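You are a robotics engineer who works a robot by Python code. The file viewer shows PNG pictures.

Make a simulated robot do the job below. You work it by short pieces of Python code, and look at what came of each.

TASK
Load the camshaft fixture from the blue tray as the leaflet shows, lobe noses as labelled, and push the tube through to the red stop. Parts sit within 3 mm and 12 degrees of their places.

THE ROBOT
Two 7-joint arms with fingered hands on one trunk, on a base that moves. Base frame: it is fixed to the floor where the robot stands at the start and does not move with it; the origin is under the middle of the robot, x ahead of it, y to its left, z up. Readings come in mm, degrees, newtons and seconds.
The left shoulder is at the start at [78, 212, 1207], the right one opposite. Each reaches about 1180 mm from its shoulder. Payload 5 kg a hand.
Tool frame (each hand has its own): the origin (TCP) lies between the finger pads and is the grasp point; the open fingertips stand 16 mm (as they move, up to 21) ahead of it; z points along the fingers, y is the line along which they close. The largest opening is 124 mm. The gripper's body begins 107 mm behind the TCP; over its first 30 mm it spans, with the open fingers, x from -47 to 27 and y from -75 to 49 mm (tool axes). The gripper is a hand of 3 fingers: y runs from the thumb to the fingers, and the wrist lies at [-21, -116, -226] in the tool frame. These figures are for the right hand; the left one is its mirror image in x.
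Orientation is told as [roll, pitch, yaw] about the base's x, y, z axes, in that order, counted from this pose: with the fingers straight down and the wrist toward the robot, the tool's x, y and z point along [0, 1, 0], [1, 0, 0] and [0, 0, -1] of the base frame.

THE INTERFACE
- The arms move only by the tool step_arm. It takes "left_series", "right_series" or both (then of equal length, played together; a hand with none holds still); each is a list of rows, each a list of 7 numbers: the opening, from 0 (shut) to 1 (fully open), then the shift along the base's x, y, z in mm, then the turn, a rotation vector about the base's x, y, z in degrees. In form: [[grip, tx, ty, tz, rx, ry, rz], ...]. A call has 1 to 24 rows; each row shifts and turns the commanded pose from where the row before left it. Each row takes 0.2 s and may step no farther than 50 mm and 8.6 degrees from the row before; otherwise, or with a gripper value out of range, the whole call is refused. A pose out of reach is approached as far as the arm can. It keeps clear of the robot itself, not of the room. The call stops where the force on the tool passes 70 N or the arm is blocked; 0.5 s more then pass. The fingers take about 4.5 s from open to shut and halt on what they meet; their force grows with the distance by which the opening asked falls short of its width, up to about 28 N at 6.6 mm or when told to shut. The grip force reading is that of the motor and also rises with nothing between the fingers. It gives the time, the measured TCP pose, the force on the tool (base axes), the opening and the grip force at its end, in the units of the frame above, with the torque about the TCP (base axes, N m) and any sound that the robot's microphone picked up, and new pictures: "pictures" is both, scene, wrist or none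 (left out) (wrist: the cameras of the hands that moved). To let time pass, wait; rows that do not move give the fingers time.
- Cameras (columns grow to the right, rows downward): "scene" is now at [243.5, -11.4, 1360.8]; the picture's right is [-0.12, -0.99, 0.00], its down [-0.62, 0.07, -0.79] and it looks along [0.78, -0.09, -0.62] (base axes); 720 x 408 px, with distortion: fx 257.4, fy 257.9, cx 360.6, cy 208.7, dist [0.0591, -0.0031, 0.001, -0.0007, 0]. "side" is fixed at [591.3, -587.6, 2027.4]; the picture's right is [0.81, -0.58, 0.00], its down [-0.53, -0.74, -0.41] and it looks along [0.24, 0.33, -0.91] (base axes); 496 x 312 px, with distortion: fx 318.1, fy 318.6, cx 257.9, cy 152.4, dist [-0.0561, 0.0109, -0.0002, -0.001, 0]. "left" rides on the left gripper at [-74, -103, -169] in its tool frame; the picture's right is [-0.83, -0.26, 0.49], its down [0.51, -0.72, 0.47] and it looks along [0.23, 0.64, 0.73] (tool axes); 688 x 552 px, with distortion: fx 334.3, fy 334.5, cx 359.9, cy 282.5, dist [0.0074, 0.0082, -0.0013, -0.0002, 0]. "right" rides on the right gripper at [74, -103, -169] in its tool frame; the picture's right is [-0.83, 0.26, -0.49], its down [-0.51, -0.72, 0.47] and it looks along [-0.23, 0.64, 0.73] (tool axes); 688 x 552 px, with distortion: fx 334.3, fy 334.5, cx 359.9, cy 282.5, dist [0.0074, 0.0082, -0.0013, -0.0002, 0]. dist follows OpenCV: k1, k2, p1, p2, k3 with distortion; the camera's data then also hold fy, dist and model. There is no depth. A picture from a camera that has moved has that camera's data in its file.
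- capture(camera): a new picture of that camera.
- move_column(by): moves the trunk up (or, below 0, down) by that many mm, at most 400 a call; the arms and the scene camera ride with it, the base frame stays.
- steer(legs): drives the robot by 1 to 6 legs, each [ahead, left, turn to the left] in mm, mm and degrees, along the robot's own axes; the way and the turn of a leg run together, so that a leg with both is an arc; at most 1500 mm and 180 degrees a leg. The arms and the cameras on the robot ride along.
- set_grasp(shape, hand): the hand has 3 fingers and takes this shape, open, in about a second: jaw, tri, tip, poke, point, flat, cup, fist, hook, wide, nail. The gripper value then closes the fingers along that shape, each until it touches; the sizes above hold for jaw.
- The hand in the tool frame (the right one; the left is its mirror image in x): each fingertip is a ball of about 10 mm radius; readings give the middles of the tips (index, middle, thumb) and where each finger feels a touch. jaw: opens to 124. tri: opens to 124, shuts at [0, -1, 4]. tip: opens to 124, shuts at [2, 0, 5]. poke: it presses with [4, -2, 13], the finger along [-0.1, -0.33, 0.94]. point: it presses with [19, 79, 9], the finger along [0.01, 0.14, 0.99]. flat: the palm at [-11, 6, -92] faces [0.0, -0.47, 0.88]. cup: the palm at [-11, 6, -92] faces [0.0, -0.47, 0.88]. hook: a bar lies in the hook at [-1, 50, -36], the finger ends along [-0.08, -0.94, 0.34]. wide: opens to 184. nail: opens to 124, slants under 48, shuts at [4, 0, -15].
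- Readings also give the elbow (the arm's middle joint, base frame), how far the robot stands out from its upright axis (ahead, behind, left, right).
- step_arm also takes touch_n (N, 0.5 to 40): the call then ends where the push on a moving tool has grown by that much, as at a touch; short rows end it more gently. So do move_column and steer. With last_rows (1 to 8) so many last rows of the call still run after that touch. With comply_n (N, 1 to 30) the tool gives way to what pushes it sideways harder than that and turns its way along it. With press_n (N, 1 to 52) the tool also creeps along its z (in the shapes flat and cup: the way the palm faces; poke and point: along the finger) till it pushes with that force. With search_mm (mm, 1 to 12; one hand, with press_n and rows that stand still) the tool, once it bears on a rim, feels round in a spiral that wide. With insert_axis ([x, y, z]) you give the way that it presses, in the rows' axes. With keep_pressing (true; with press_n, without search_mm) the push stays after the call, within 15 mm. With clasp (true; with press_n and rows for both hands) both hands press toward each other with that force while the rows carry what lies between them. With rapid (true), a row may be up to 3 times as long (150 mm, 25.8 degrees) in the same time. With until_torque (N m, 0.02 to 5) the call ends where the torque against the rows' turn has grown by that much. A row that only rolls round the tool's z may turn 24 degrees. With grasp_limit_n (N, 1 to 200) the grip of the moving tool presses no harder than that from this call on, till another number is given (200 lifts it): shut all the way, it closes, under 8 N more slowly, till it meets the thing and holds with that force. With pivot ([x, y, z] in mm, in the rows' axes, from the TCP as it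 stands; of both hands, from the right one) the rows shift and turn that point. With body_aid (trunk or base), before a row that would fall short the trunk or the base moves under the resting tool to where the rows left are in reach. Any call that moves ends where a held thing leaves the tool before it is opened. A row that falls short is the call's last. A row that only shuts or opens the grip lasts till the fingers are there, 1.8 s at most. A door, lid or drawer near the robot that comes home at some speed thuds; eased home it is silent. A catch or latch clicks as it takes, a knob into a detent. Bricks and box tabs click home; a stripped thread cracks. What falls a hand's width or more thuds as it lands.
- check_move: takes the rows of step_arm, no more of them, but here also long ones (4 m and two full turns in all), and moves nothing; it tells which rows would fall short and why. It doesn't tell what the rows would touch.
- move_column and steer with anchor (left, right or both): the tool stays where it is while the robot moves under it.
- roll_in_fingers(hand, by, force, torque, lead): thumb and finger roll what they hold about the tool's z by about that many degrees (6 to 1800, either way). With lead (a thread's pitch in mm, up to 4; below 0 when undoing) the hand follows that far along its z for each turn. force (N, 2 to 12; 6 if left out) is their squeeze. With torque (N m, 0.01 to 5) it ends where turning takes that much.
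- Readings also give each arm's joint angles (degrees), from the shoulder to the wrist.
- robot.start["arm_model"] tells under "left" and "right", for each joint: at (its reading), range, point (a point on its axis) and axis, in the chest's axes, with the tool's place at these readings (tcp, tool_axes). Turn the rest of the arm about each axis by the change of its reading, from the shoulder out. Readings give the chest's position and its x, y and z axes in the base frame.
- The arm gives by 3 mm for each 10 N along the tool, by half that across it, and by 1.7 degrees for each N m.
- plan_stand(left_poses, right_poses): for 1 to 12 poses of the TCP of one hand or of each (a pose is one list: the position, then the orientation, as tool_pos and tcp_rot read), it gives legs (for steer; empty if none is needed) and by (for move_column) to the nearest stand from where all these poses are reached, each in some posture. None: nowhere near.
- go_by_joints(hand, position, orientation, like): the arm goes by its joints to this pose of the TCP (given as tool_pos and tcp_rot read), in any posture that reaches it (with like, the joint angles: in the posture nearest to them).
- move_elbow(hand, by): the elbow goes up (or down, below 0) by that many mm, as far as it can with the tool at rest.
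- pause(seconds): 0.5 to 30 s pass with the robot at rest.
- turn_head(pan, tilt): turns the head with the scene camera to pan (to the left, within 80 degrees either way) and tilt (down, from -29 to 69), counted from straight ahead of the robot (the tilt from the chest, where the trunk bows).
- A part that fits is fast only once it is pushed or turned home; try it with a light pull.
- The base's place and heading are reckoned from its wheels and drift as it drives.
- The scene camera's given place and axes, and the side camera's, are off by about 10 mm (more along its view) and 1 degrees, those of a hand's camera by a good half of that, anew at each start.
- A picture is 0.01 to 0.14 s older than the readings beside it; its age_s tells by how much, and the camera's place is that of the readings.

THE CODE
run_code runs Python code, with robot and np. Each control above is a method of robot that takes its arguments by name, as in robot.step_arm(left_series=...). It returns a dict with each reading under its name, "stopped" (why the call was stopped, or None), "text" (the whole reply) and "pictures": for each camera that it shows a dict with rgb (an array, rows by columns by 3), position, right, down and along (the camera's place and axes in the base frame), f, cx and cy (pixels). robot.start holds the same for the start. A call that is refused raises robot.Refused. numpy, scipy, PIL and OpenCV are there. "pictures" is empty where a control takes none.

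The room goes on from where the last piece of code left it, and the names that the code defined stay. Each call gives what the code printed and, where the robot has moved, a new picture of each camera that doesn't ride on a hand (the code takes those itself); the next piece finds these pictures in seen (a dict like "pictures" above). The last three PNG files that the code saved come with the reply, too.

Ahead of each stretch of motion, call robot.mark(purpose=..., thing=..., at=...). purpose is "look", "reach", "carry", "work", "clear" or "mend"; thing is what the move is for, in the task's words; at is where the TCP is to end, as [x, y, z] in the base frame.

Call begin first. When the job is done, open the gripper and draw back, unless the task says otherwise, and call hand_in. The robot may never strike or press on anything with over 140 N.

Request:
begin()

```text
The code runs in /workdir/runs/start0.
clock: 0.0
left_tool_pos: [769.6, 291.0, 1188.2]
left_tcp_rot: [0.0, 0.0, 0.0]
left_wrist_force: [-0.7, -0.2, 0.1]
left_ft_torque: [0.0, -0.01, -0.01]
left_opening: 123.6
left_grasp_force: 0.1
left_shape: jaw
left_fingertips: [[-9.7, 70.9, 3.9], [16.5, 71.0, 5.2], [0.1, -71.5, 2.0]]
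left_joint angles: [100.7, 46.8, -36.2, 104.6, 57.4, -103.7, 36.4]
left_elbow: [412.2, 543.7, 1123.1]
right_tool_pos: [609.7, -295.9, 1196.9]
right_tcp_rot: [0.0, 0.1, 0.0]
right_wrist_force: [0.5, 0.6, -0.7]
right_ft_torque: [-0.04, 0.05, -0.02]
right_opening: 123.6
right_grasp_force: 0.1
right_shape: jaw
right_fingertips: [[9.9, 70.3, 3.5], [-15.9, 71.5, 4.4], [-0.3, -72.0, 2.5]]
right_joint angles: [98.2, 60.0, -31.3, 126.5, -108.7, 107.8, -130.5]
right_elbow: [327.2, -616.7, 1139.6]
trunk travel left (down, up): [-402.0, 162.0]
robot x, y, heading: [-2.4, 2.9, -0.1]
stands out: [865.0, 270.0, 643.0, 712.0]
chest position: [60.5, -0.1, 1216.3]
chest axes: [[0.8697, 0.0, -0.4936], [0.0, 1.0, 0.0], [0.4936, 0.0, 0.8697]]
head pan, tilt: [-6.7, 38.3]
at 0 s; pictures: scene, side
```

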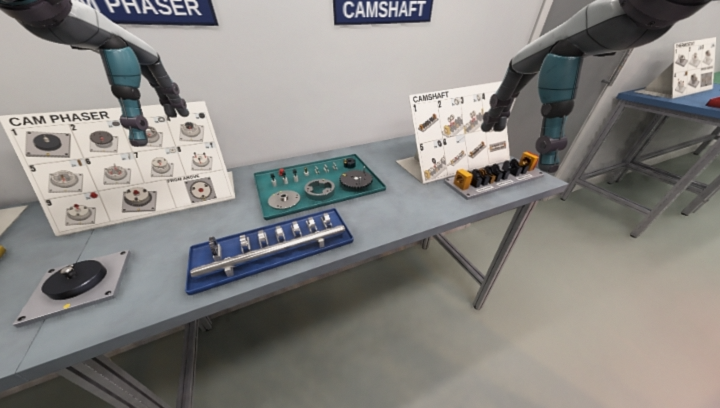

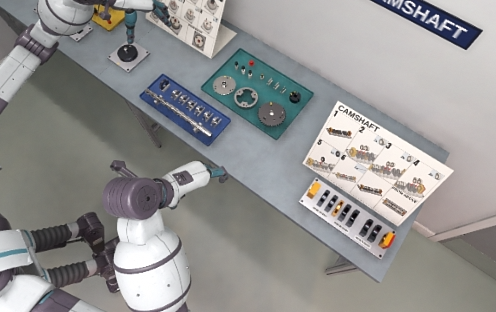

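```python
from PIL import Image
import cv2, json
print(robot.start.keys())
print(json.dumps(robot.start["arm_model"], default=lambda o: np.asarray(o).tolist()))
def save(p, name, box=None, s=1):
    im = Image.fromarray(p['rgb'] if isinstance(p, dict) else p)
    if box: im = im.crop(box)
    if s!=1: im = im.resize((int(im.width*s), int(im.height*s)), Image.LANCZOS)
    im.save(name)
P={}
for c in ['scene','side','left','right']:
    r = robot.capture(c)
    P[c]=r['pictures'][c]
    print(c, {k:v for k,v in P[c].items() if k!='rgb'})
save(P['right'],'r.png',s=1.5); save(P['left'],'l.png',s=1.5); save(P['side'],'s.png',(280,80,470,270),5)
```

```text
dict_keys(['stopped', 'text', 'clock', 'left_tool_pos', 'left_tcp_rot', 'left_wrist_force', 'left_ft_torque', 'left_opening', 'left_grasp_force', 'left_shape', 'left_fingertips', 'left_joint angles', 'left_elbow', 'right_tool_pos', 'right_tcp_rot', 'right_wrist_force', 'right_ft_torque', 'right_opening', 'right_grasp_force', 'right_shape', 'right_fingertips', 'right_joint angles', 'right_elbow', 'trunk travel left (down, up)', 'robot x, y, heading', 'stands out', 'chest position', 'chest axes', 'head pan, tilt', 'pictures', 'arm_model'])
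{"left": {"at": [100.73, 46.76, -36.23, 104.65, 57.36, -103.7, 36.37], "range": [[-66.0, 170.0], [-23.0, 147.0], [-147.0, 147.0], [2.0, 144.0], [-164.0, 164.0], [-115.0, 115.0], [-172.0, 172.0]], "point": [[20.0, 127.9, 0.0], [20.0, 211.7, 0.0], [116.6, 316.3, 18.3], [351.8, 545.7, 92.4], [390.9, 486.0, 219.5], [419.0, 313.0, 463.4], [469.5, 313.0, 441.5]], "axis": [[0.0, -1.0, 0.0], [-0.1862, 0.0, 0.9825], [-0.673, -0.7285, -0.1276], [0.6875, -0.5526, -0.4712], [-0.0938, 0.5759, -0.8121], [-0.2357, -0.8054, -0.5439], [-0.9176, 0.0001, 0.3975]], "slides": [false, false, false, false, false, false, false], "tcp": [631.0, 291.7, 324.4], "tool_axes": [[-0.0001, 1.0, -0.0003], [0.8697, 0.0002, 0.4936], [0.4936, -0.0002, -0.8697]]}, "right": {"at": [98.16, 59.99, -31.31, 126.53, -108.69, 107.77, -130.5], "range": [[-66.0, 170.0], [-23.0, 147.0], [-147.0, 147.0], [2.0, 144.0], [-164.0, 164.0], [-115.0, 115.0], [-172.0, 172.0]], "point": [[20.0, -128.0, 0.0], [20.0, -211.7, 0.0], [91.1, -336.0, 10.2], [268.5, -616.7, 66.6], [284.9, -533.7, 185.4], [274.6, -316.3, 392.2], [325.1, -316.3, 370.4]], "axis": [[0.0, -1.0, 0.0], [0.1419, 0.0, -0.9899], [0.4951, -0.8659, 0.071], [-0.8061, -0.4274, 0.4094], [-0.0343, 0.7243, 0.6887], [-0.3014, 0.6495, -0.6981], [0.9179, -0.0006, -0.3968]], "slides": [false, false, false, false, false, false, false], "tcp": [486.7, -295.1, 253.4], "tool_axes": [[0.0006, 1.0, -0.0001], [0.8693, -0.0005, 0.4943], [0.4943, -0.0004, -0.8693]]}}
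Traceback (most recent call last):
  File "code1", line 13, in <module>
    r = robot.capture(c)
TypeError: Robot.__getattr__.<locals>.call() takes 0 positional arguments but 1 was given
at 0 s; pictures: none, as the robot has not moved
```

```python
P={}
for c in ['scene','side','left','right']:
    r = robot.capture(camera=c)
    P[c]=r['pictures'][c]
    print(c, {k:v for k,v in P[c].items() if k!='rgb'})
save(P['right'],'r.png',s=1.5); save(P['left'],'l.png',s=1.5); save(P['side'],'s.png',(280,80,470,270),5)
```

```text
scene {'position': array([ 243.5,  -11.4, 1360.8]), 'right': array([-0.1161, -0.9932,  0.    ]), 'down': array([-0.6153,  0.0719, -0.785 ]), 'along': array([ 0.7797, -0.0911, -0.6195]), 'f': 257.4, 'cx': 360.6, 'cy': 208.7, 'fy': 257.9, 'dist': array([ 0.0591, -0.0031,  0.001 , -0.0007,  0.    ]), 'model': 'radial', 'age_s': 0.047}
side {'position': array([ 591.3, -587.6, 2027.4]), 'right': array([ 0.815 , -0.5794,  0.    ]), 'down': array([-0.5291, -0.7443, -0.4074]), 'along': array([ 0.236 ,  0.332 , -0.9133]), 'f': 318.1, 'cx': 257.9, 'cy': 152.4, 'fy': 318.6, 'dist': array([-0.0561,  0.0109, -0.0002, -0.001 ,  0.    ]), 'model': 'radial', 'age_s': 0.061}
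left {'position': array([ 667.1,  218.7, 1357.2]), 'right': array([-0.2607, -0.831 , -0.4914]), 'down': array([-0.7221,  0.5056, -0.4722]), 'along': array([ 0.6408,  0.2317, -0.7319]), 'f': 334.3, 'cx': 359.9, 'cy': 282.5, 'fy': 334.5, 'dist': array([ 0.0074,  0.0082, -0.0013, -0.0002,  0.    ]), 'model': 'radial', 'age_s': 0.045}
right {'position': array([ 506. , -222. , 1366.6]), 'right': array([ 0.2614, -0.8299,  0.4929]), 'down': array([-0.7219, -0.5071, -0.4709]), 'along': array([ 0.6408, -0.2328, -0.7317]), 'f': 334.3, 'cx': 359.9, 'cy': 282.5, 'fy': 334.5, 'dist': array([ 0.0074,  0.0082, -0.0013, -0.0002,  0.    ]), 'model': 'radial', 'age_s': 0.043}
at 0 s; pictures: r.png, l.png, s.png
```

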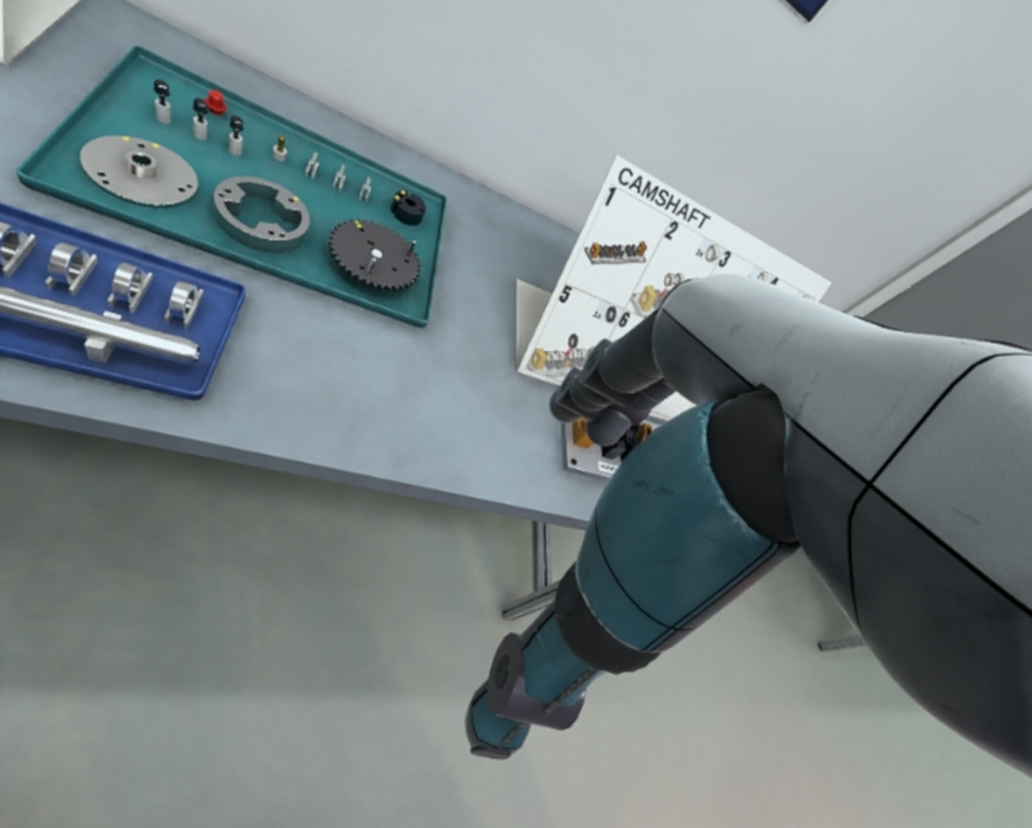

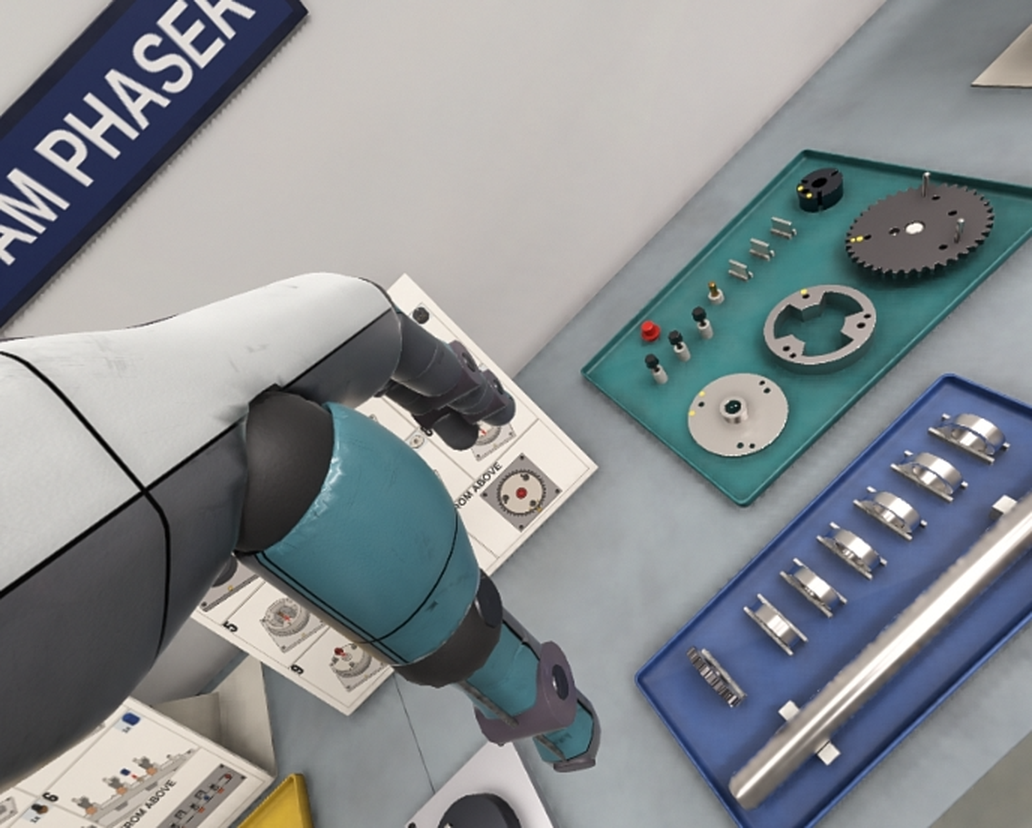

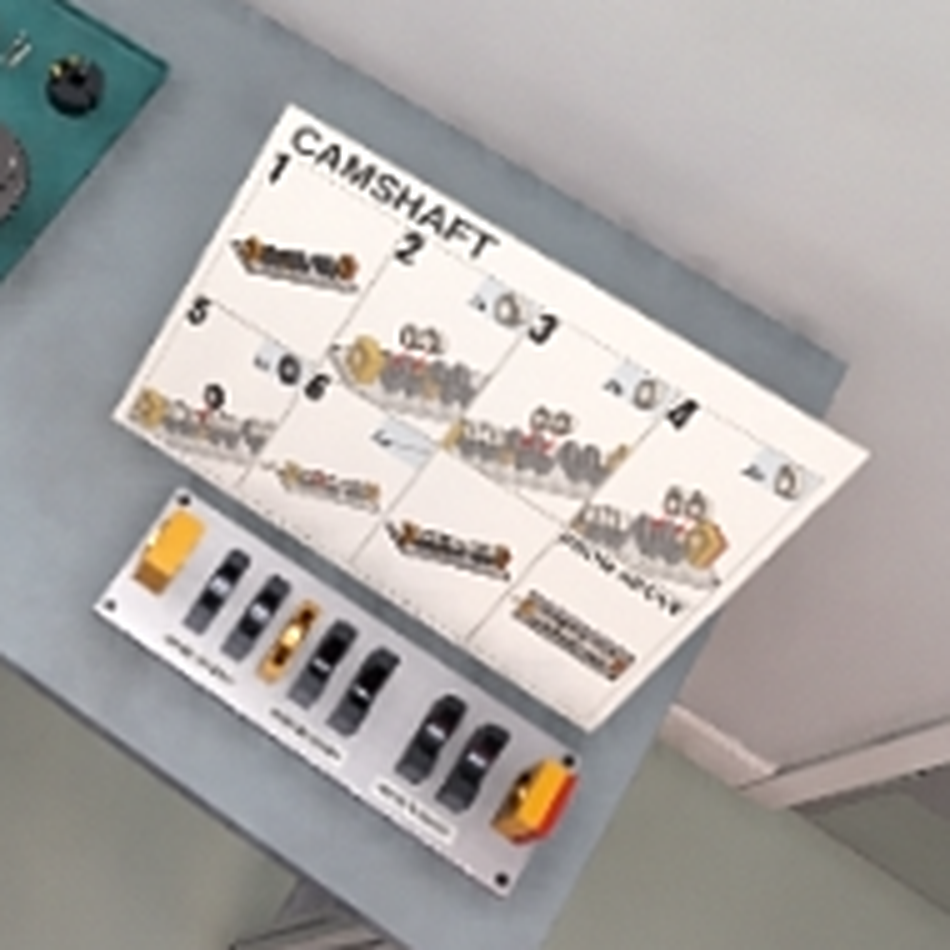

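```python
from scipy.spatial.transform import Rotation as Rot
from scipy.optimize import least_squares
np.set_printoptions(precision=2, suppress=True, linewidth=150)
def K(p): return np.array([[p['f'],0,p['cx']],[0,p['fy'],p['cy']],[0,0,1.]])
def Rc(p): return np.stack([p['right'],p['down'],p['along']],1)
def ray(p,uv):
    n = cv2.undistortPoints(np.array([[uv]],float),K(p),np.array(p['dist']))[0,0]
    d = Rc(p)@np.array([n[0],n[1],1.]); return np.array(p['position'],float), d/np.linalg.norm(d)
def proj(p,X):
    X=np.atleast_2d(np.array(X,float)); Xc=(X-p['position'])@Rc(p)
    return cv2.projectPoints(Xc,np.zeros(3),np.zeros(3),K(p),np.array(p['dist']))[0][:,0]
def onz(p,uv,z):
    o,d=ray(p,uv); return o+d*(z-o[2])/d[2]
def tri(*obs):
    A=np.zeros((3,3));b=np.zeros(3)
    for p,uv in obs:
        o,d=ray(p,uv); M=np.eye(3)-np.outer(d,d); A+=M;b+=M@o
    X=np.linalg.solve(A,b)
    return X,[np.round(proj(p,X)[0]-uv,1) for p,uv in obs]
from PIL import ImageDraw
def grid(p,name,box,s,step=10,pts=None):
    im=Image.fromarray(p['rgb']).crop(box); im=im.resize((int(im.width*s),int(im.height*s)),Image.BICUBIC)
    d=ImageDraw.Draw(im)
    for x in range((box[0]//step+1)*step,box[2],step):
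        X=(x-box[0]+.5)*s; d.line([X,0,X,8],fill=(255,0,0)); d.text((X-8,9),str(x),fill=(255,0,0))
    for y in range((box[1]//step+1)*step,box[3],step):
        Y=(y-box[1]+.5)*s; d.line([0,Y,8,Y],fill=(255,0,0)); d.text((10,Y-5),str(y),fill=(255,0,0))
    if pts is not None:
        for u,v in pts:
            X=(u-box[0]+.5)*s;Y=(v-box[1]+.5)*s; d.ellipse([X-1.5,Y-1.5,X+1.5,Y+1.5],fill=(0,255,0))
    im.save(name)
P0=dict(P)
grid(P['scene'],'a.png',(170,190,370,310),6)
grid(P['scene'],'b.png',(400,80,580,220),6)
grid(P['left'],'c.png',(410,230,688,552),4,20)
```

```text
at 0 s; pictures: a.png, b.png, c.png
```

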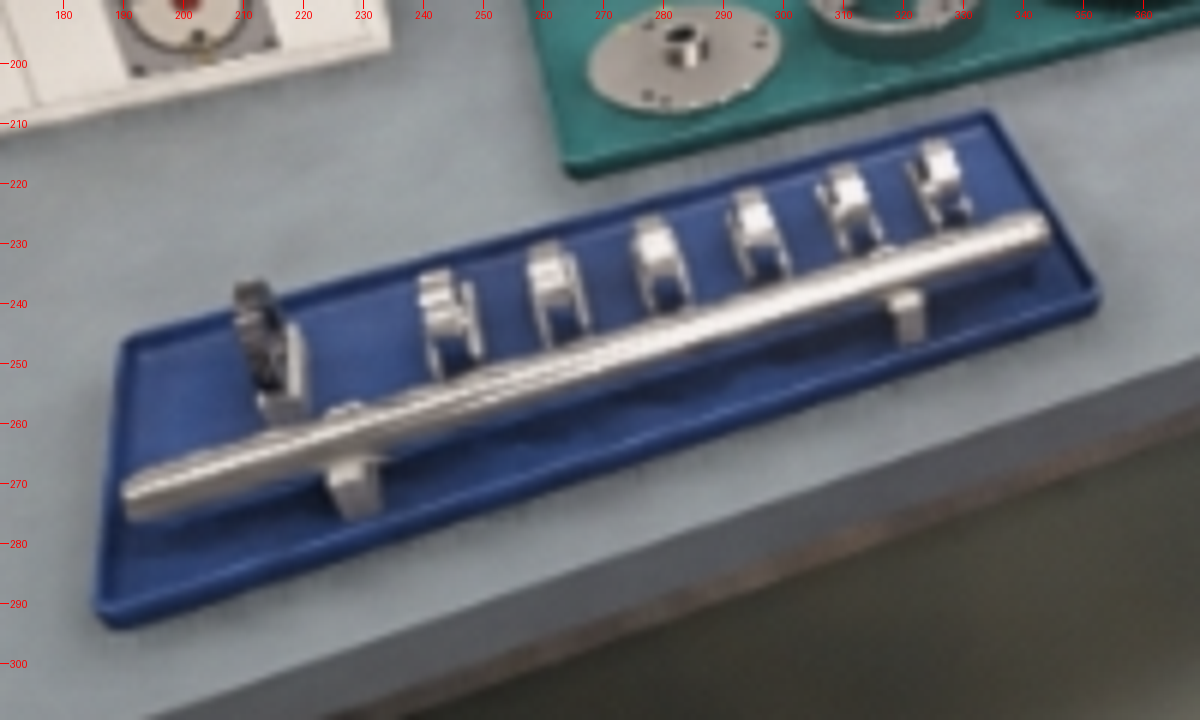

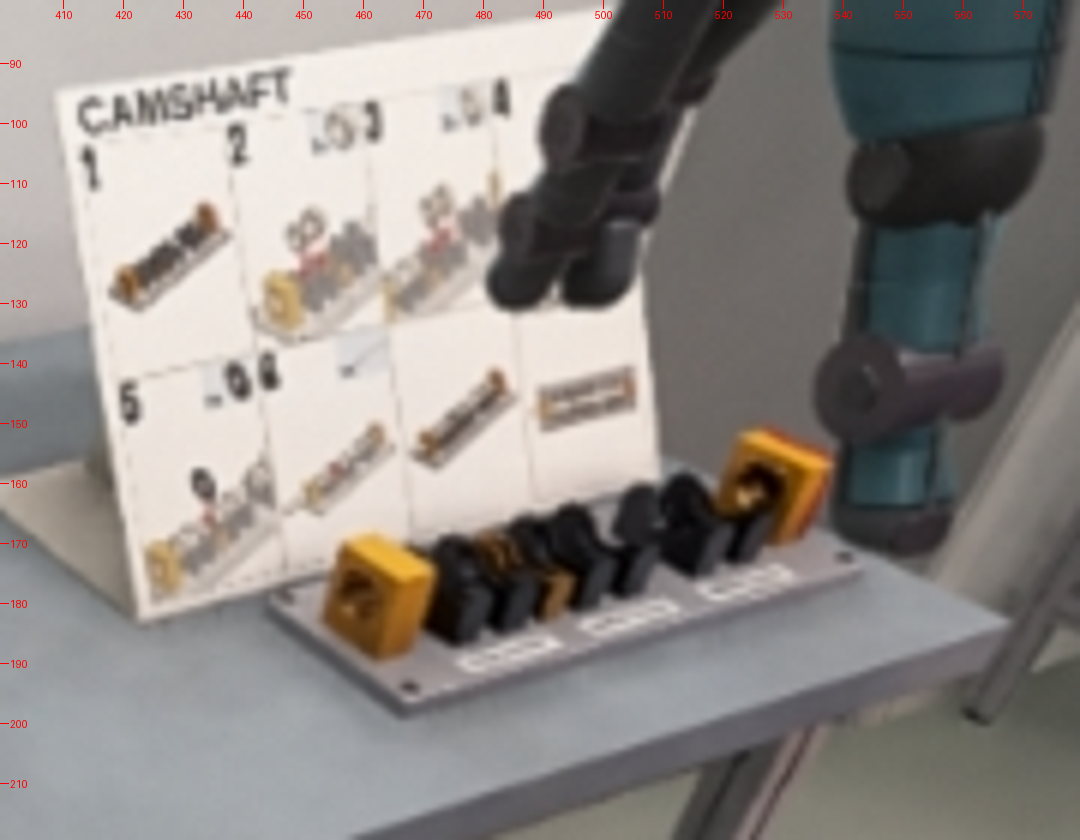

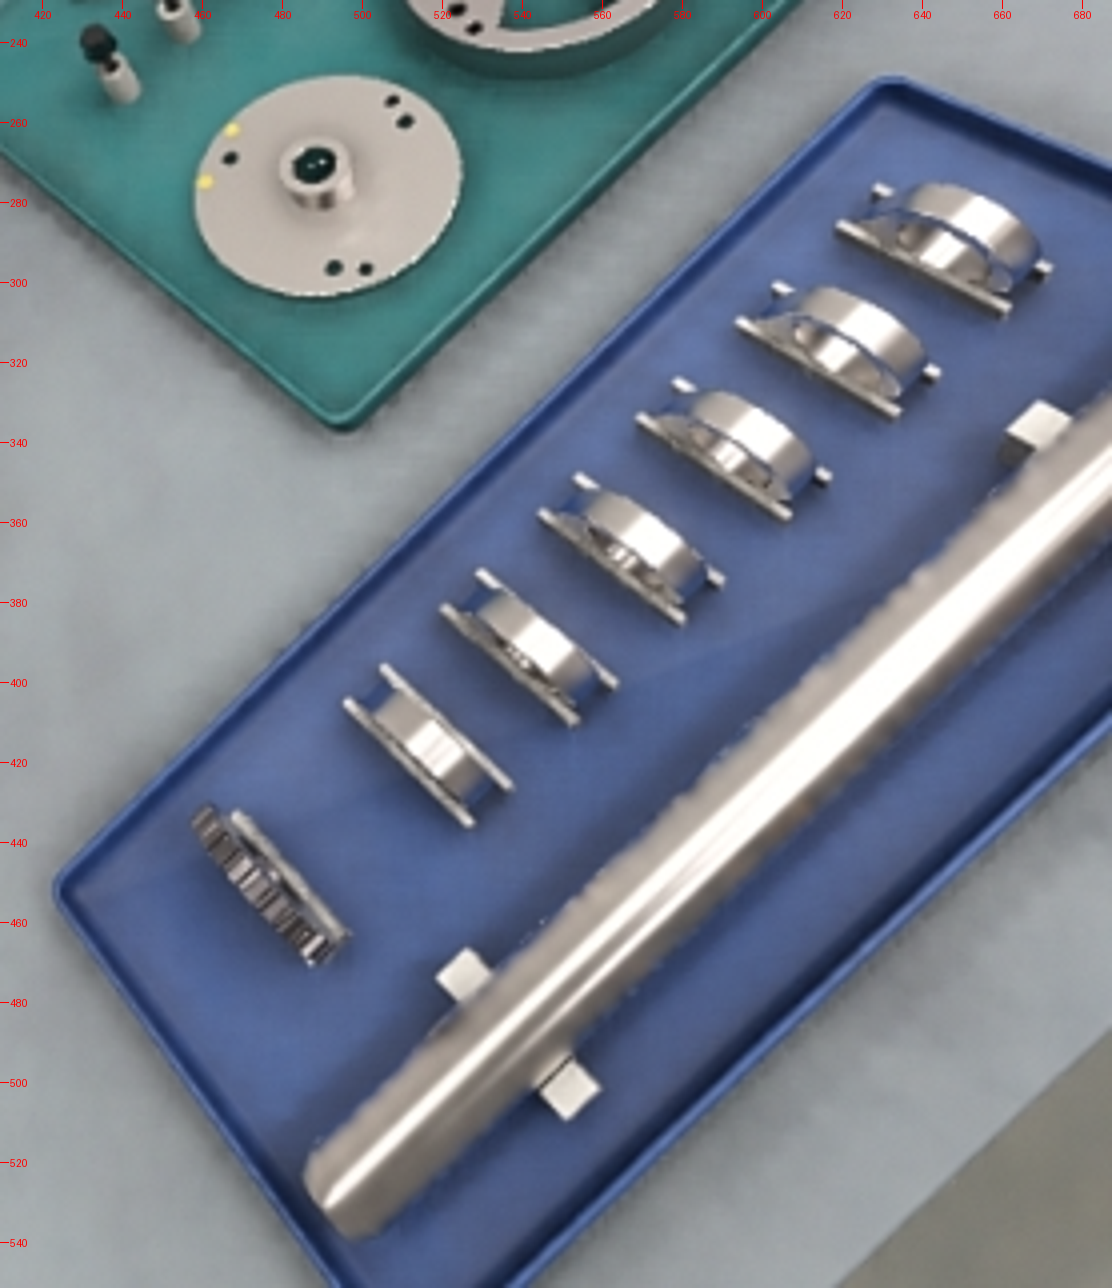

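```python
grid(P['side'],'a.png',(130,65,240,155),10)
grid(P['right'],'b.png',(0,125,180,280),6)
grid(P['side'],'c.png',(290,165,410,270),9)
```

```text
at 0 s; pictures: a.png, b.png, c.png
```

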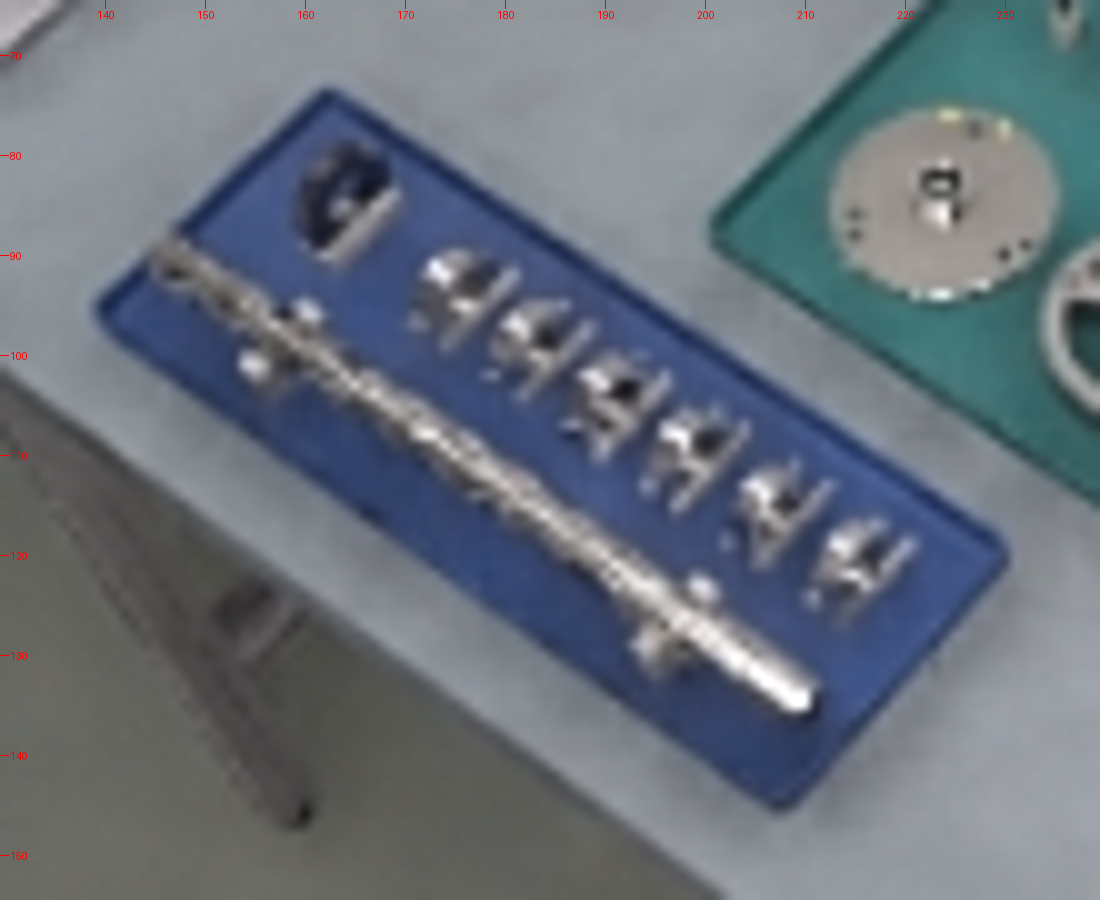

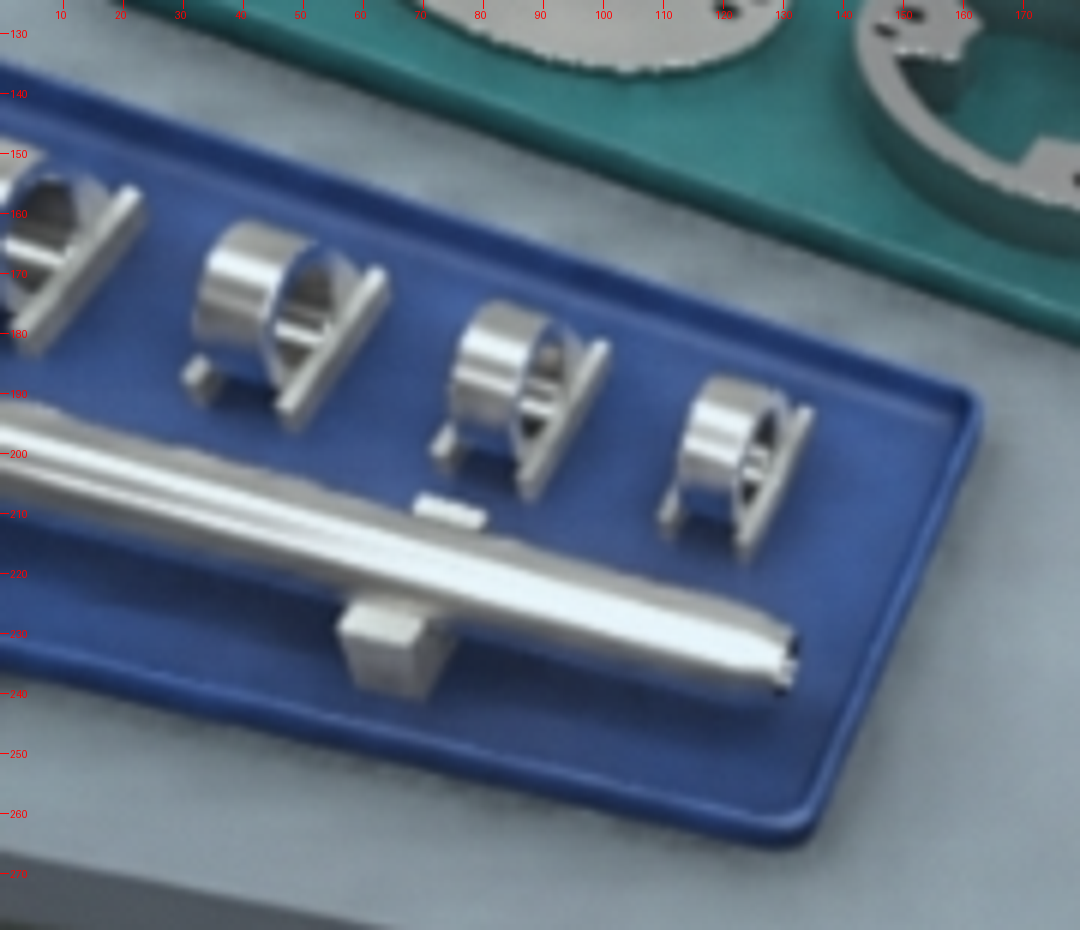

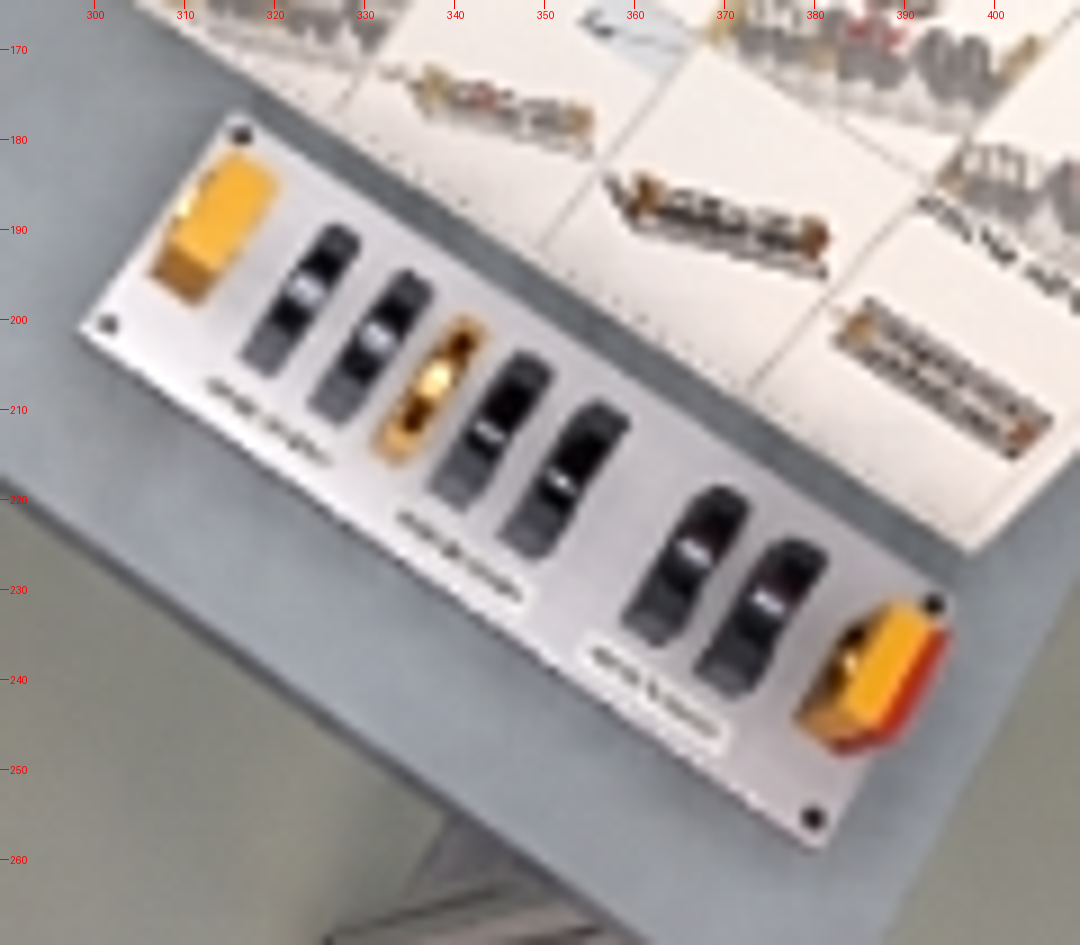

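```python
S,D,L,Rr=P0['scene'],P0['side'],P0['left'],P0['right']
print('tray far right',tri((S,(334,208.5)),(D,(230,119)),(L,(631,249)),(Rr,(162,190))))
print('tray far right LR',tri((L,(631,249)),(Rr,(162,190))))
print('tray far left',tri((S,(190,246.5)),(D,(162,73.5)),(L,(423.5,452))))
print('tray near right',tri((S,(352,238.5)),(D,(207.5,144.5)),(Rr,(132,261.5))))
print('tray near left',tri((S,(186,291.5)),(D,(139,95.5))))
print('screw near left',tri((S,(467.8,193.8)),(D,(301.5,200.5)),(Rr,(382.3,307.7))))
print('screw far left',tri((S,(447.3,178.5)),(D,(316.3,179.5))))
print('screw near right',tri((S,(540.3,172.2)),(D,(379.8,255.4))))
print('leaflet tl',tri((S,(409,94.5)),(D,(337.5,100)),(Rr,(411,103.5))))
print('leaflet bl',tri((S,(423,183)),(D,(302,163)),(Rr,(346,247.5))))
print('tube tip',tri((S,(343.5,227)),(D,(210.5,135)),(Rr,(131,235))))
print('tube end',tri((S,(190.5,272.5)),(D,(145.5,89.5)),(L,(491.5,531))))
print('rack6 right wall far/near',tri((L,(629.5,276.3)),(Rr,(133.5,192.8))),tri((L,(671.5,296.5)),(Rr,(123.3,214))))
print('rack5 right wall far/near',tri((L,(603.5,300.8)),(Rr,(99.5,181.8))),tri((L,(643.5,323)),(Rr,(87,204))))
print('rack4 right wall far/near',tri((L,(578.3,324.7)),(Rr,(62.7,169.5))),tri((L,(616.3,348.7)),(Rr,(47,192.5))))
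```

```text
tray far right (array([882.6 ,   3.94, 875.41]), [array([-2.3, -3.4]), array([2.5, 3.2]), array([3.4, 5.1]), array([-5.3, -2.9])])
tray far right LR (array([892.56,  -0.95, 866.66]), [array([0.5, 1.7]), array([ 1.2, -0.9])])
tray far left (array([762.07, 371.55, 880.42]), [array([-4.1, -3.7]), array([2.3, 3.1]), array([-1.6,  6.3])])
tray near right (array([741.69, -41.4 , 876.74]), [array([-1.9, -3.2]), array([1.8, 3.5]), array([-9.4, -1.6])])
tray near left (array([622.1 , 329.74, 880.27]), [array([-6.7, -2.6]), array([1.3, 3. ])])
screw near left (array([ 899.42, -432.63,  882.05]), [array([-2.2, -2.9]), array([0.1, 3. ]), array([-2.6,  0.8])])
screw far left (array([ 996.17, -400.14,  879.57]), [array([-2.6, -1.7]), array([-0.2,  2.9])])
screw near right (array([1000.39, -745.43,  875.68]), [array([-3. , -1.4]), array([-0.5,  3. ])])
leaflet tl (array([1145.77, -271.98, 1124.99]), [array([-2.5, -2. ]), array([0.7, 4.4]), array([-0.8, -2.4])])
leaflet bl (array([ 997.74, -317.26,  871.28]), [array([-1.7, -2.9]), array([0.6, 3.4]), array([-3.6, -0.1])])
tube tip (array([770.85, -20.87, 892.61]), [array([-1.9, -2.7]), array([1.7, 3.7]), array([-8.5, -2.9])])
tube end (array([662.36, 325.94, 895.63]), [array([-4. , -3.8]), array([2.4, 3. ]), array([-1.5,  9.5])])
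rack6 right wall far/near (array([861.1 ,  24.43, 863.61]), [array([0.6, 1.9]), array([ 1.4, -0.9])]) (array([816.8 ,   9.64, 863.78]), [array([0.6, 1.5]), array([ 1.2, -0.7])])
rack5 right wall far/near (array([847.93,  67.42, 862.18]), [array([0.6, 1.7]), array([ 1.4, -0.8])]) (array([803.01,  52.2 , 861.82]), [array([0.6, 1.5]), array([ 1.3, -0.7])])
rack4 right wall far/near (array([834.6 , 110.14, 861.75]), [array([0.5, 1.5]), array([ 1.4, -0.7])]) (array([789.02,  94.8 , 861.33]), [array([0.6, 1.7]), array([ 1.6, -0.7])])
at 0 s; pictures: none, as the robot has not moved
```

```python
AM=robot.start['arm_model']
R0=np.array([[0,1,0],[1,0,0],[0,0,-1.]]).T
def fk(hand,q,chp,cha):
    m=AM[hand]; Rt=np.eye(3); t=np.zeros(3); pts=[]
    for i in range(7):
        a=np.array(m['axis'][i]);p=np.array(m['point'][i])
        pts.append(Rt@p+t)
        Ri=Rot.from_rotvec(a/np.linalg.norm(a)*np.radians(q[i]-m['at'][i])).as_matrix()
        t=Rt@(p-Ri@p)+t; Rt=Rt@Ri
    C=np.array(cha).T
    return C@(Rt@np.array(m['tcp'])+t)+chp, C@Rt@np.array(m['tool_axes']).T, [C@x+chp for x in pts]
st=robot.start
chp0,cha0=np.array(st['chest position']),np.array(st['chest axes'])
print(fk('left',st['left_joint angles'],chp0,cha0)[:2])
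def ik(hand,pos,Rm,q0,chp=chp0,cha=cha0,w=0.02):
    lo,hi=np.array(AM[hand]['range']).T
    def f(q):
        p,Rq,_=fk(hand,q,chp,cha)
        return np.r_[p-pos,Rot.from_matrix(Rq@Rm.T).as_rotvec(degrees=True)*4,w*(q-q0)]
    s=least_squares(f,np.clip(q0,lo+3.1,hi-3.1),bounds=(lo+3,hi-3))
    return s.x,np.linalg.norm(s.fun[:6])
q0=np.array(st['left_joint angles'])
for v0 in (100,200):
  for u0 in (600,):
    for u in (-65,10,235,750,965):
        for pitch in (-50,-25,0,25,50):
            Rm=Rot.from_euler('y',pitch,degrees=True).as_matrix()@R0
            q,e=ik('left',np.array([785-v0,u0-u,890]),Rm,q0)
            print(v0,u0,u,pitch,q.round(0),round(e,1),fk('left',q,chp0,cha0)[2][3].round(0))
for uv in [(0,378),(300,270),(565,183)]:
    X=onz(S,uv,860); print(X, X[:2]@[.309,-.951], X[:2]@[.951,.309])
```

```text
(array([ 769.44,  292.24, 1186.74]), array([[-0.,  1., -0.],
       [ 1.,  0., -0.],
       [-0., -0., -1.]]))
100 600 -65 -50 [-1. 62. 22. 99. 38.  3. 27.] 0.0 [   1.  642. 1008.]
100 600 -65 -25 [ 83.  95. -76. 100.  45.  -7.  47.] 0.0 [  77.  691. 1218.]
100 600 -65 0 [ 75.  87. -54.  92.  83. -45.   7.] 0.0 [ 131.  688. 1183.]
100 600 -65 25 [ 75.  69. -35.  77.  73. -86.  -0.] 0.0 [ 237.  649. 1091.]
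100 600 -65 50 [  91.   54.  -45.   53.   62. -110.   -9.] 0.0 [ 353.  586. 1087.]
100 600 10 -50 [ 66.  93. -73. 108. -68. -37. 154.] 0.1 [  90.  691. 1208.]
100 600 10 -25 [ 84.  94. -77. 109.  21. -16.  71.] 0.0 [  83.  691. 1213.]
100 600 10 0 [ 75.  86. -54. 101.  74. -47.  20.] 0.0 [ 137.  687. 1178.]
100 600 10 25 [ 74.  68. -37.  86.  72. -87.   9.] 0.0 [ 238.  648. 1087.]
100 600 10 50 [  88.   55.  -44.   65.   66. -112.    1.] 0.0 [ 344.  587. 1071.]
100 600 235 -50 [ 57.  80. -61. 127. -41. -51. 113.] 0.0 [ 147.  677. 1112.]
100 600 235 -25 [ 59.  79. -48. 128.  13. -48.  74.] 0.0 [ 157.  676. 1116.]
100 600 235 0 [ 68.  69. -41. 119.  50. -69.  45.] 0.0 [ 217.  651. 1074.]
100 600 235 25 [ 77.  57. -41. 104.  64. -95.  33.] 0.0 [ 302.  600. 1037.]
100 600 235 50 [  89.   49.  -53.   84.   75. -112.   29.] 0.0 [ 379.  554. 1056.]
100 600 750 -50 [ 80.  16. -87. 114. -35. -95.  83.] 0.0 [442. 313. 911.]
100 600 750 -25 [ 82.  14. -74. 115.  -6. -99.  74.] 0.0 [456. 296. 924.]
100 600 750 0 [  86.   11.  -65.  107.   23. -104.   69.] 0.0 [481. 274. 954.]
100 600 750 25 [  89.    8.  -59.   92.   46. -109.   65.] 0.0 [500. 244. 981.]
100 600 750 50 [  95.    4.  -61.   72.   69. -112.   61.] 0.0 [ 522.  216. 1026.]
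100 600 965 -50 [ 89. -10. -95.  88. -27. -99.  91.] 0.0 [478.  97. 968.]
100 600 965 -25 [ 89. -10. -82.  89.  -4. -99.  82.] 0.0 [482.  94. 977.]
100 600 965 0 [  92.  -12.  -72.   81.   21. -100.   74.] 0.0 [ 491.   78. 1003.]
100 600 965 25 [  95.  -16.  -63.   64.   41. -102.   66.] 0.0 [ 494.   46. 1035.]
100 600 965 50 [113. -20. -90.  37.  95. -93.  58.] 4.8 [ 512.   14. 1154.]
200 600 -65 -50 [ 117.  107. -122.  109.  -89.  -30.  169.] 4.7 [ -32.  678. 1192.]
200 600 -65 -25 [ 105.  106. -100.  110.   45.   -6.   42.] 0.0 [ -20.  681. 1225.]
200 600 -65 0 [ 87. 100. -74. 104.  86. -37.   8.] 0.0 [  44.  689. 1240.]
200 600 -65 25 [ 77.  87. -53.  92.  86. -73.   5.] 0.0 [ 134.  688. 1184.]
200 600 -65 50 [  78.   69.  -42.   75.   74. -108.   -0.] 0.0 [ 243.  649. 1097.]
200 600 10 -50 [ 59. 103. -78. 117. -74. -47. 160.] 0.1 [  49.  686. 1273.]
200 600 10 -25 [ 114.  106. -107.  119.   22.  -15.   64.] 0.0 [ -22.  681. 1206.]
200 600 10 0 [ 84.  99. -71. 113.  74. -39.  24.] 0.0 [  51.  689. 1240.]
200 600 10 25 [ 77.  86. -52. 101.  83. -74.  15.] 0.0 [ 140.  686. 1179.]
200 600 10 50 [  77.   68.  -42.   84.   77. -108.   10.] 0.0 [ 243.  647. 1090.]
200 600 235 -50 [ 60.  89. -75. 137. -51. -60. 121.] 0.0 [ 108.  689. 1173.]
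200 600 235 -25 [ 71.  91. -70. 139.   0. -48.  90.] 0.0 [ 102.  691. 1199.]
200 600 235 0 [ 72.  84. -54. 132.  49. -61.  57.] 0.0 [ 145.  685. 1164.]
200 600 235 25 [ 72.  70. -43. 119.  70. -90.  41.] 0.0 [ 225.  652. 1085.]
200 600 235 50 [  79.   58.  -47.  102.   80. -112.   37.] 0.0 [ 305.  603. 1047.]
200 600 750 -50 [  79.   15.  -94.  123.  -40. -107.   81.] 0.0 [435. 301. 899.]
200 600 750 -25 [  80.   13.  -80.  126.  -10. -110.   77.] 0.0 [447. 288. 910.]
200 600 750 0 [  86.   13.  -71.  119.   24. -112.   80.] 0.0 [480. 284. 954.]
200 600 750 25 [  89.   11.  -65.  107.   51. -112.   78.] 0.0 [495. 275. 978.]
200 600 750 50 [  92.   10.  -65.   90.   75. -112.   75.] 0.0 [ 510.  260. 1003.]
200 600 965 -50 [  88.  -12. -100.   97.  -28. -111.   91.] 0.0 [468.  79. 961.]
200 600 965 -25 [  87.  -11.  -87.   99.   -5. -110.   85.] 0.0 [471.  83. 963.]
200 600 965 0 [  88.  -12.  -75.   93.   19. -110.   81.] 0.0 [476.  77. 976.]
200 600 965 25 [  90.  -14.  -66.   81.   41. -110.   76.] 0.0 [481.  62. 993.]
200 600 965 50 [  92.  -18.  -60.   62.   60. -112.   70.] 0.0 [ 483.   37. 1017.]
[503.44 546.65 860.  ] -364.3005740841479 647.6872383004854
[655.33  86.89 860.  ] 119.86573677681669 650.0672664362357
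[ 934.91 -805.83  860.  ] 1055.2346828417521 640.0975241932714
at 0 s; pictures: none, as the robot has not moved
```

```python
print(tri((S,(205,101)),(L,(269,183))))
robot.mark(purpose="reach", thing="camshaft fixture and blue tray", at=[960,-139,1188])
r=robot.steer(legs=[[214,-702,18.1]])
print(r['text'])
def cap(c,n=1):
    ps=[robot.capture(camera=c)['pictures'][c] for i in range(n)]
    p=dict(ps[-1]); p['rgb']=np.mean([x['rgb'] for x in ps],0).round().astype(np.uint8); return p
P1={c:cap(c,3) for c in ['scene','side','left','right']}
save(P1['right'],'r.png',s=1.5); save(P1['left'],'l.png',s=1.5)
```

```text
(array([1186.11,  388.44, 1101.5 ]), [array([-0.7,  0.4]), array([ 0.6, -1.5])])
clock: 6.5
left_tool_pos: [967.2, -147.2, 1186.1]
left_tcp_rot: [0.0, -0.1, 17.8]
left_wrist_force: [0.7, 0.5, -0.4]
left_ft_torque: [0.02, 0.01, -0.01]
left_opening: 123.6
left_grasp_force: 0.1
left_shape: jaw
left_fingertips: [[-9.7, 70.9, 3.9], [16.5, 71.0, 5.2], [0.1, -71.5, 2.0]]
left_joint angles: [100.7, 46.8, -36.2, 104.6, 57.4, -103.7, 36.4]
left_elbow: [549.4, -14.2, 1121.9]
right_tool_pos: [993.3, -755.9, 1195.9]
right_tcp_rot: [0.0, -0.1, 17.9]
right_wrist_force: [0.3, -0.3, -0.8]
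right_ft_torque: [0.01, -0.03, 0.03]
right_opening: 123.6
right_grasp_force: 0.0
right_shape: jaw
right_fingertips: [[9.9, 70.3, 3.5], [-15.9, 71.5, 4.4], [-0.3, -72.0, 2.5]]
right_joint angles: [98.2, 60.0, -31.3, 126.5, -108.7, 107.8, -130.5]
right_elbow: [821.4, -1147.6, 1142.4]
trunk travel left (down, up): [-402.0, 162.0]
robot x, y, heading: [322.9, -655.5, 17.8]
stands out: [866.0, 270.0, 643.0, 713.0]
chest position: [382.0, -642.7, 1217.0]
chest axes: [[0.8277, 0.2663, -0.494], [-0.306, 0.952, 0.0005], [0.4704, 0.1508, 0.8695]]
head pan, tilt: [-6.7, 38.3]
at 7 s; pictures: scene, side, r.png, l.png
```

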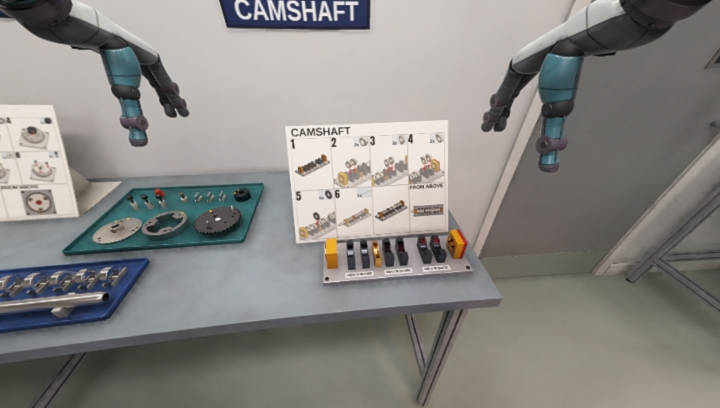

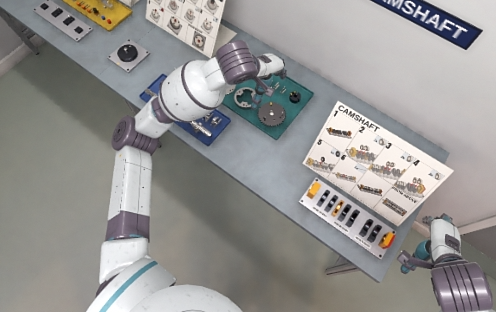

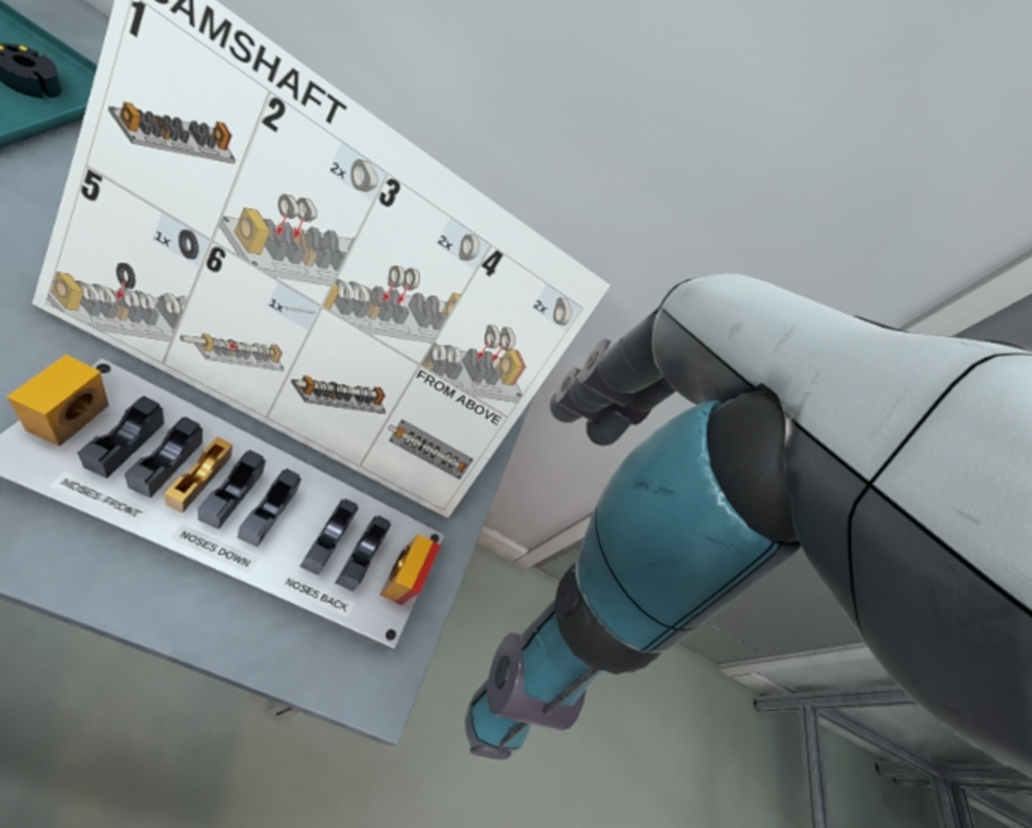

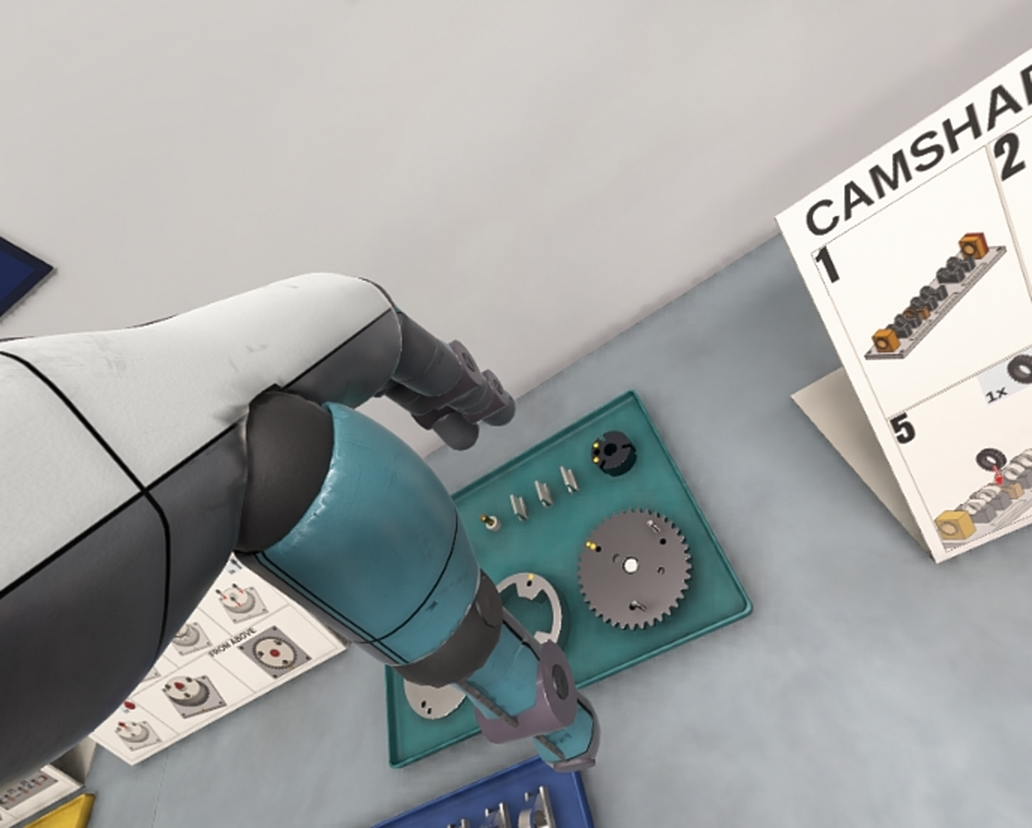

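```python
P1['right']=cap('right',8);P1['scene']=cap('scene',8)
grid(P1['right'],'a.png',(0,225,310,440),4.5)
grid(P1['right'],'b.png',(20,60,410,340),3.6,20)
grid(P1['scene'],'c.png',(0,245,160,345),8)
```

```text
at 7 s; pictures: a.png, b.png, c.png
```

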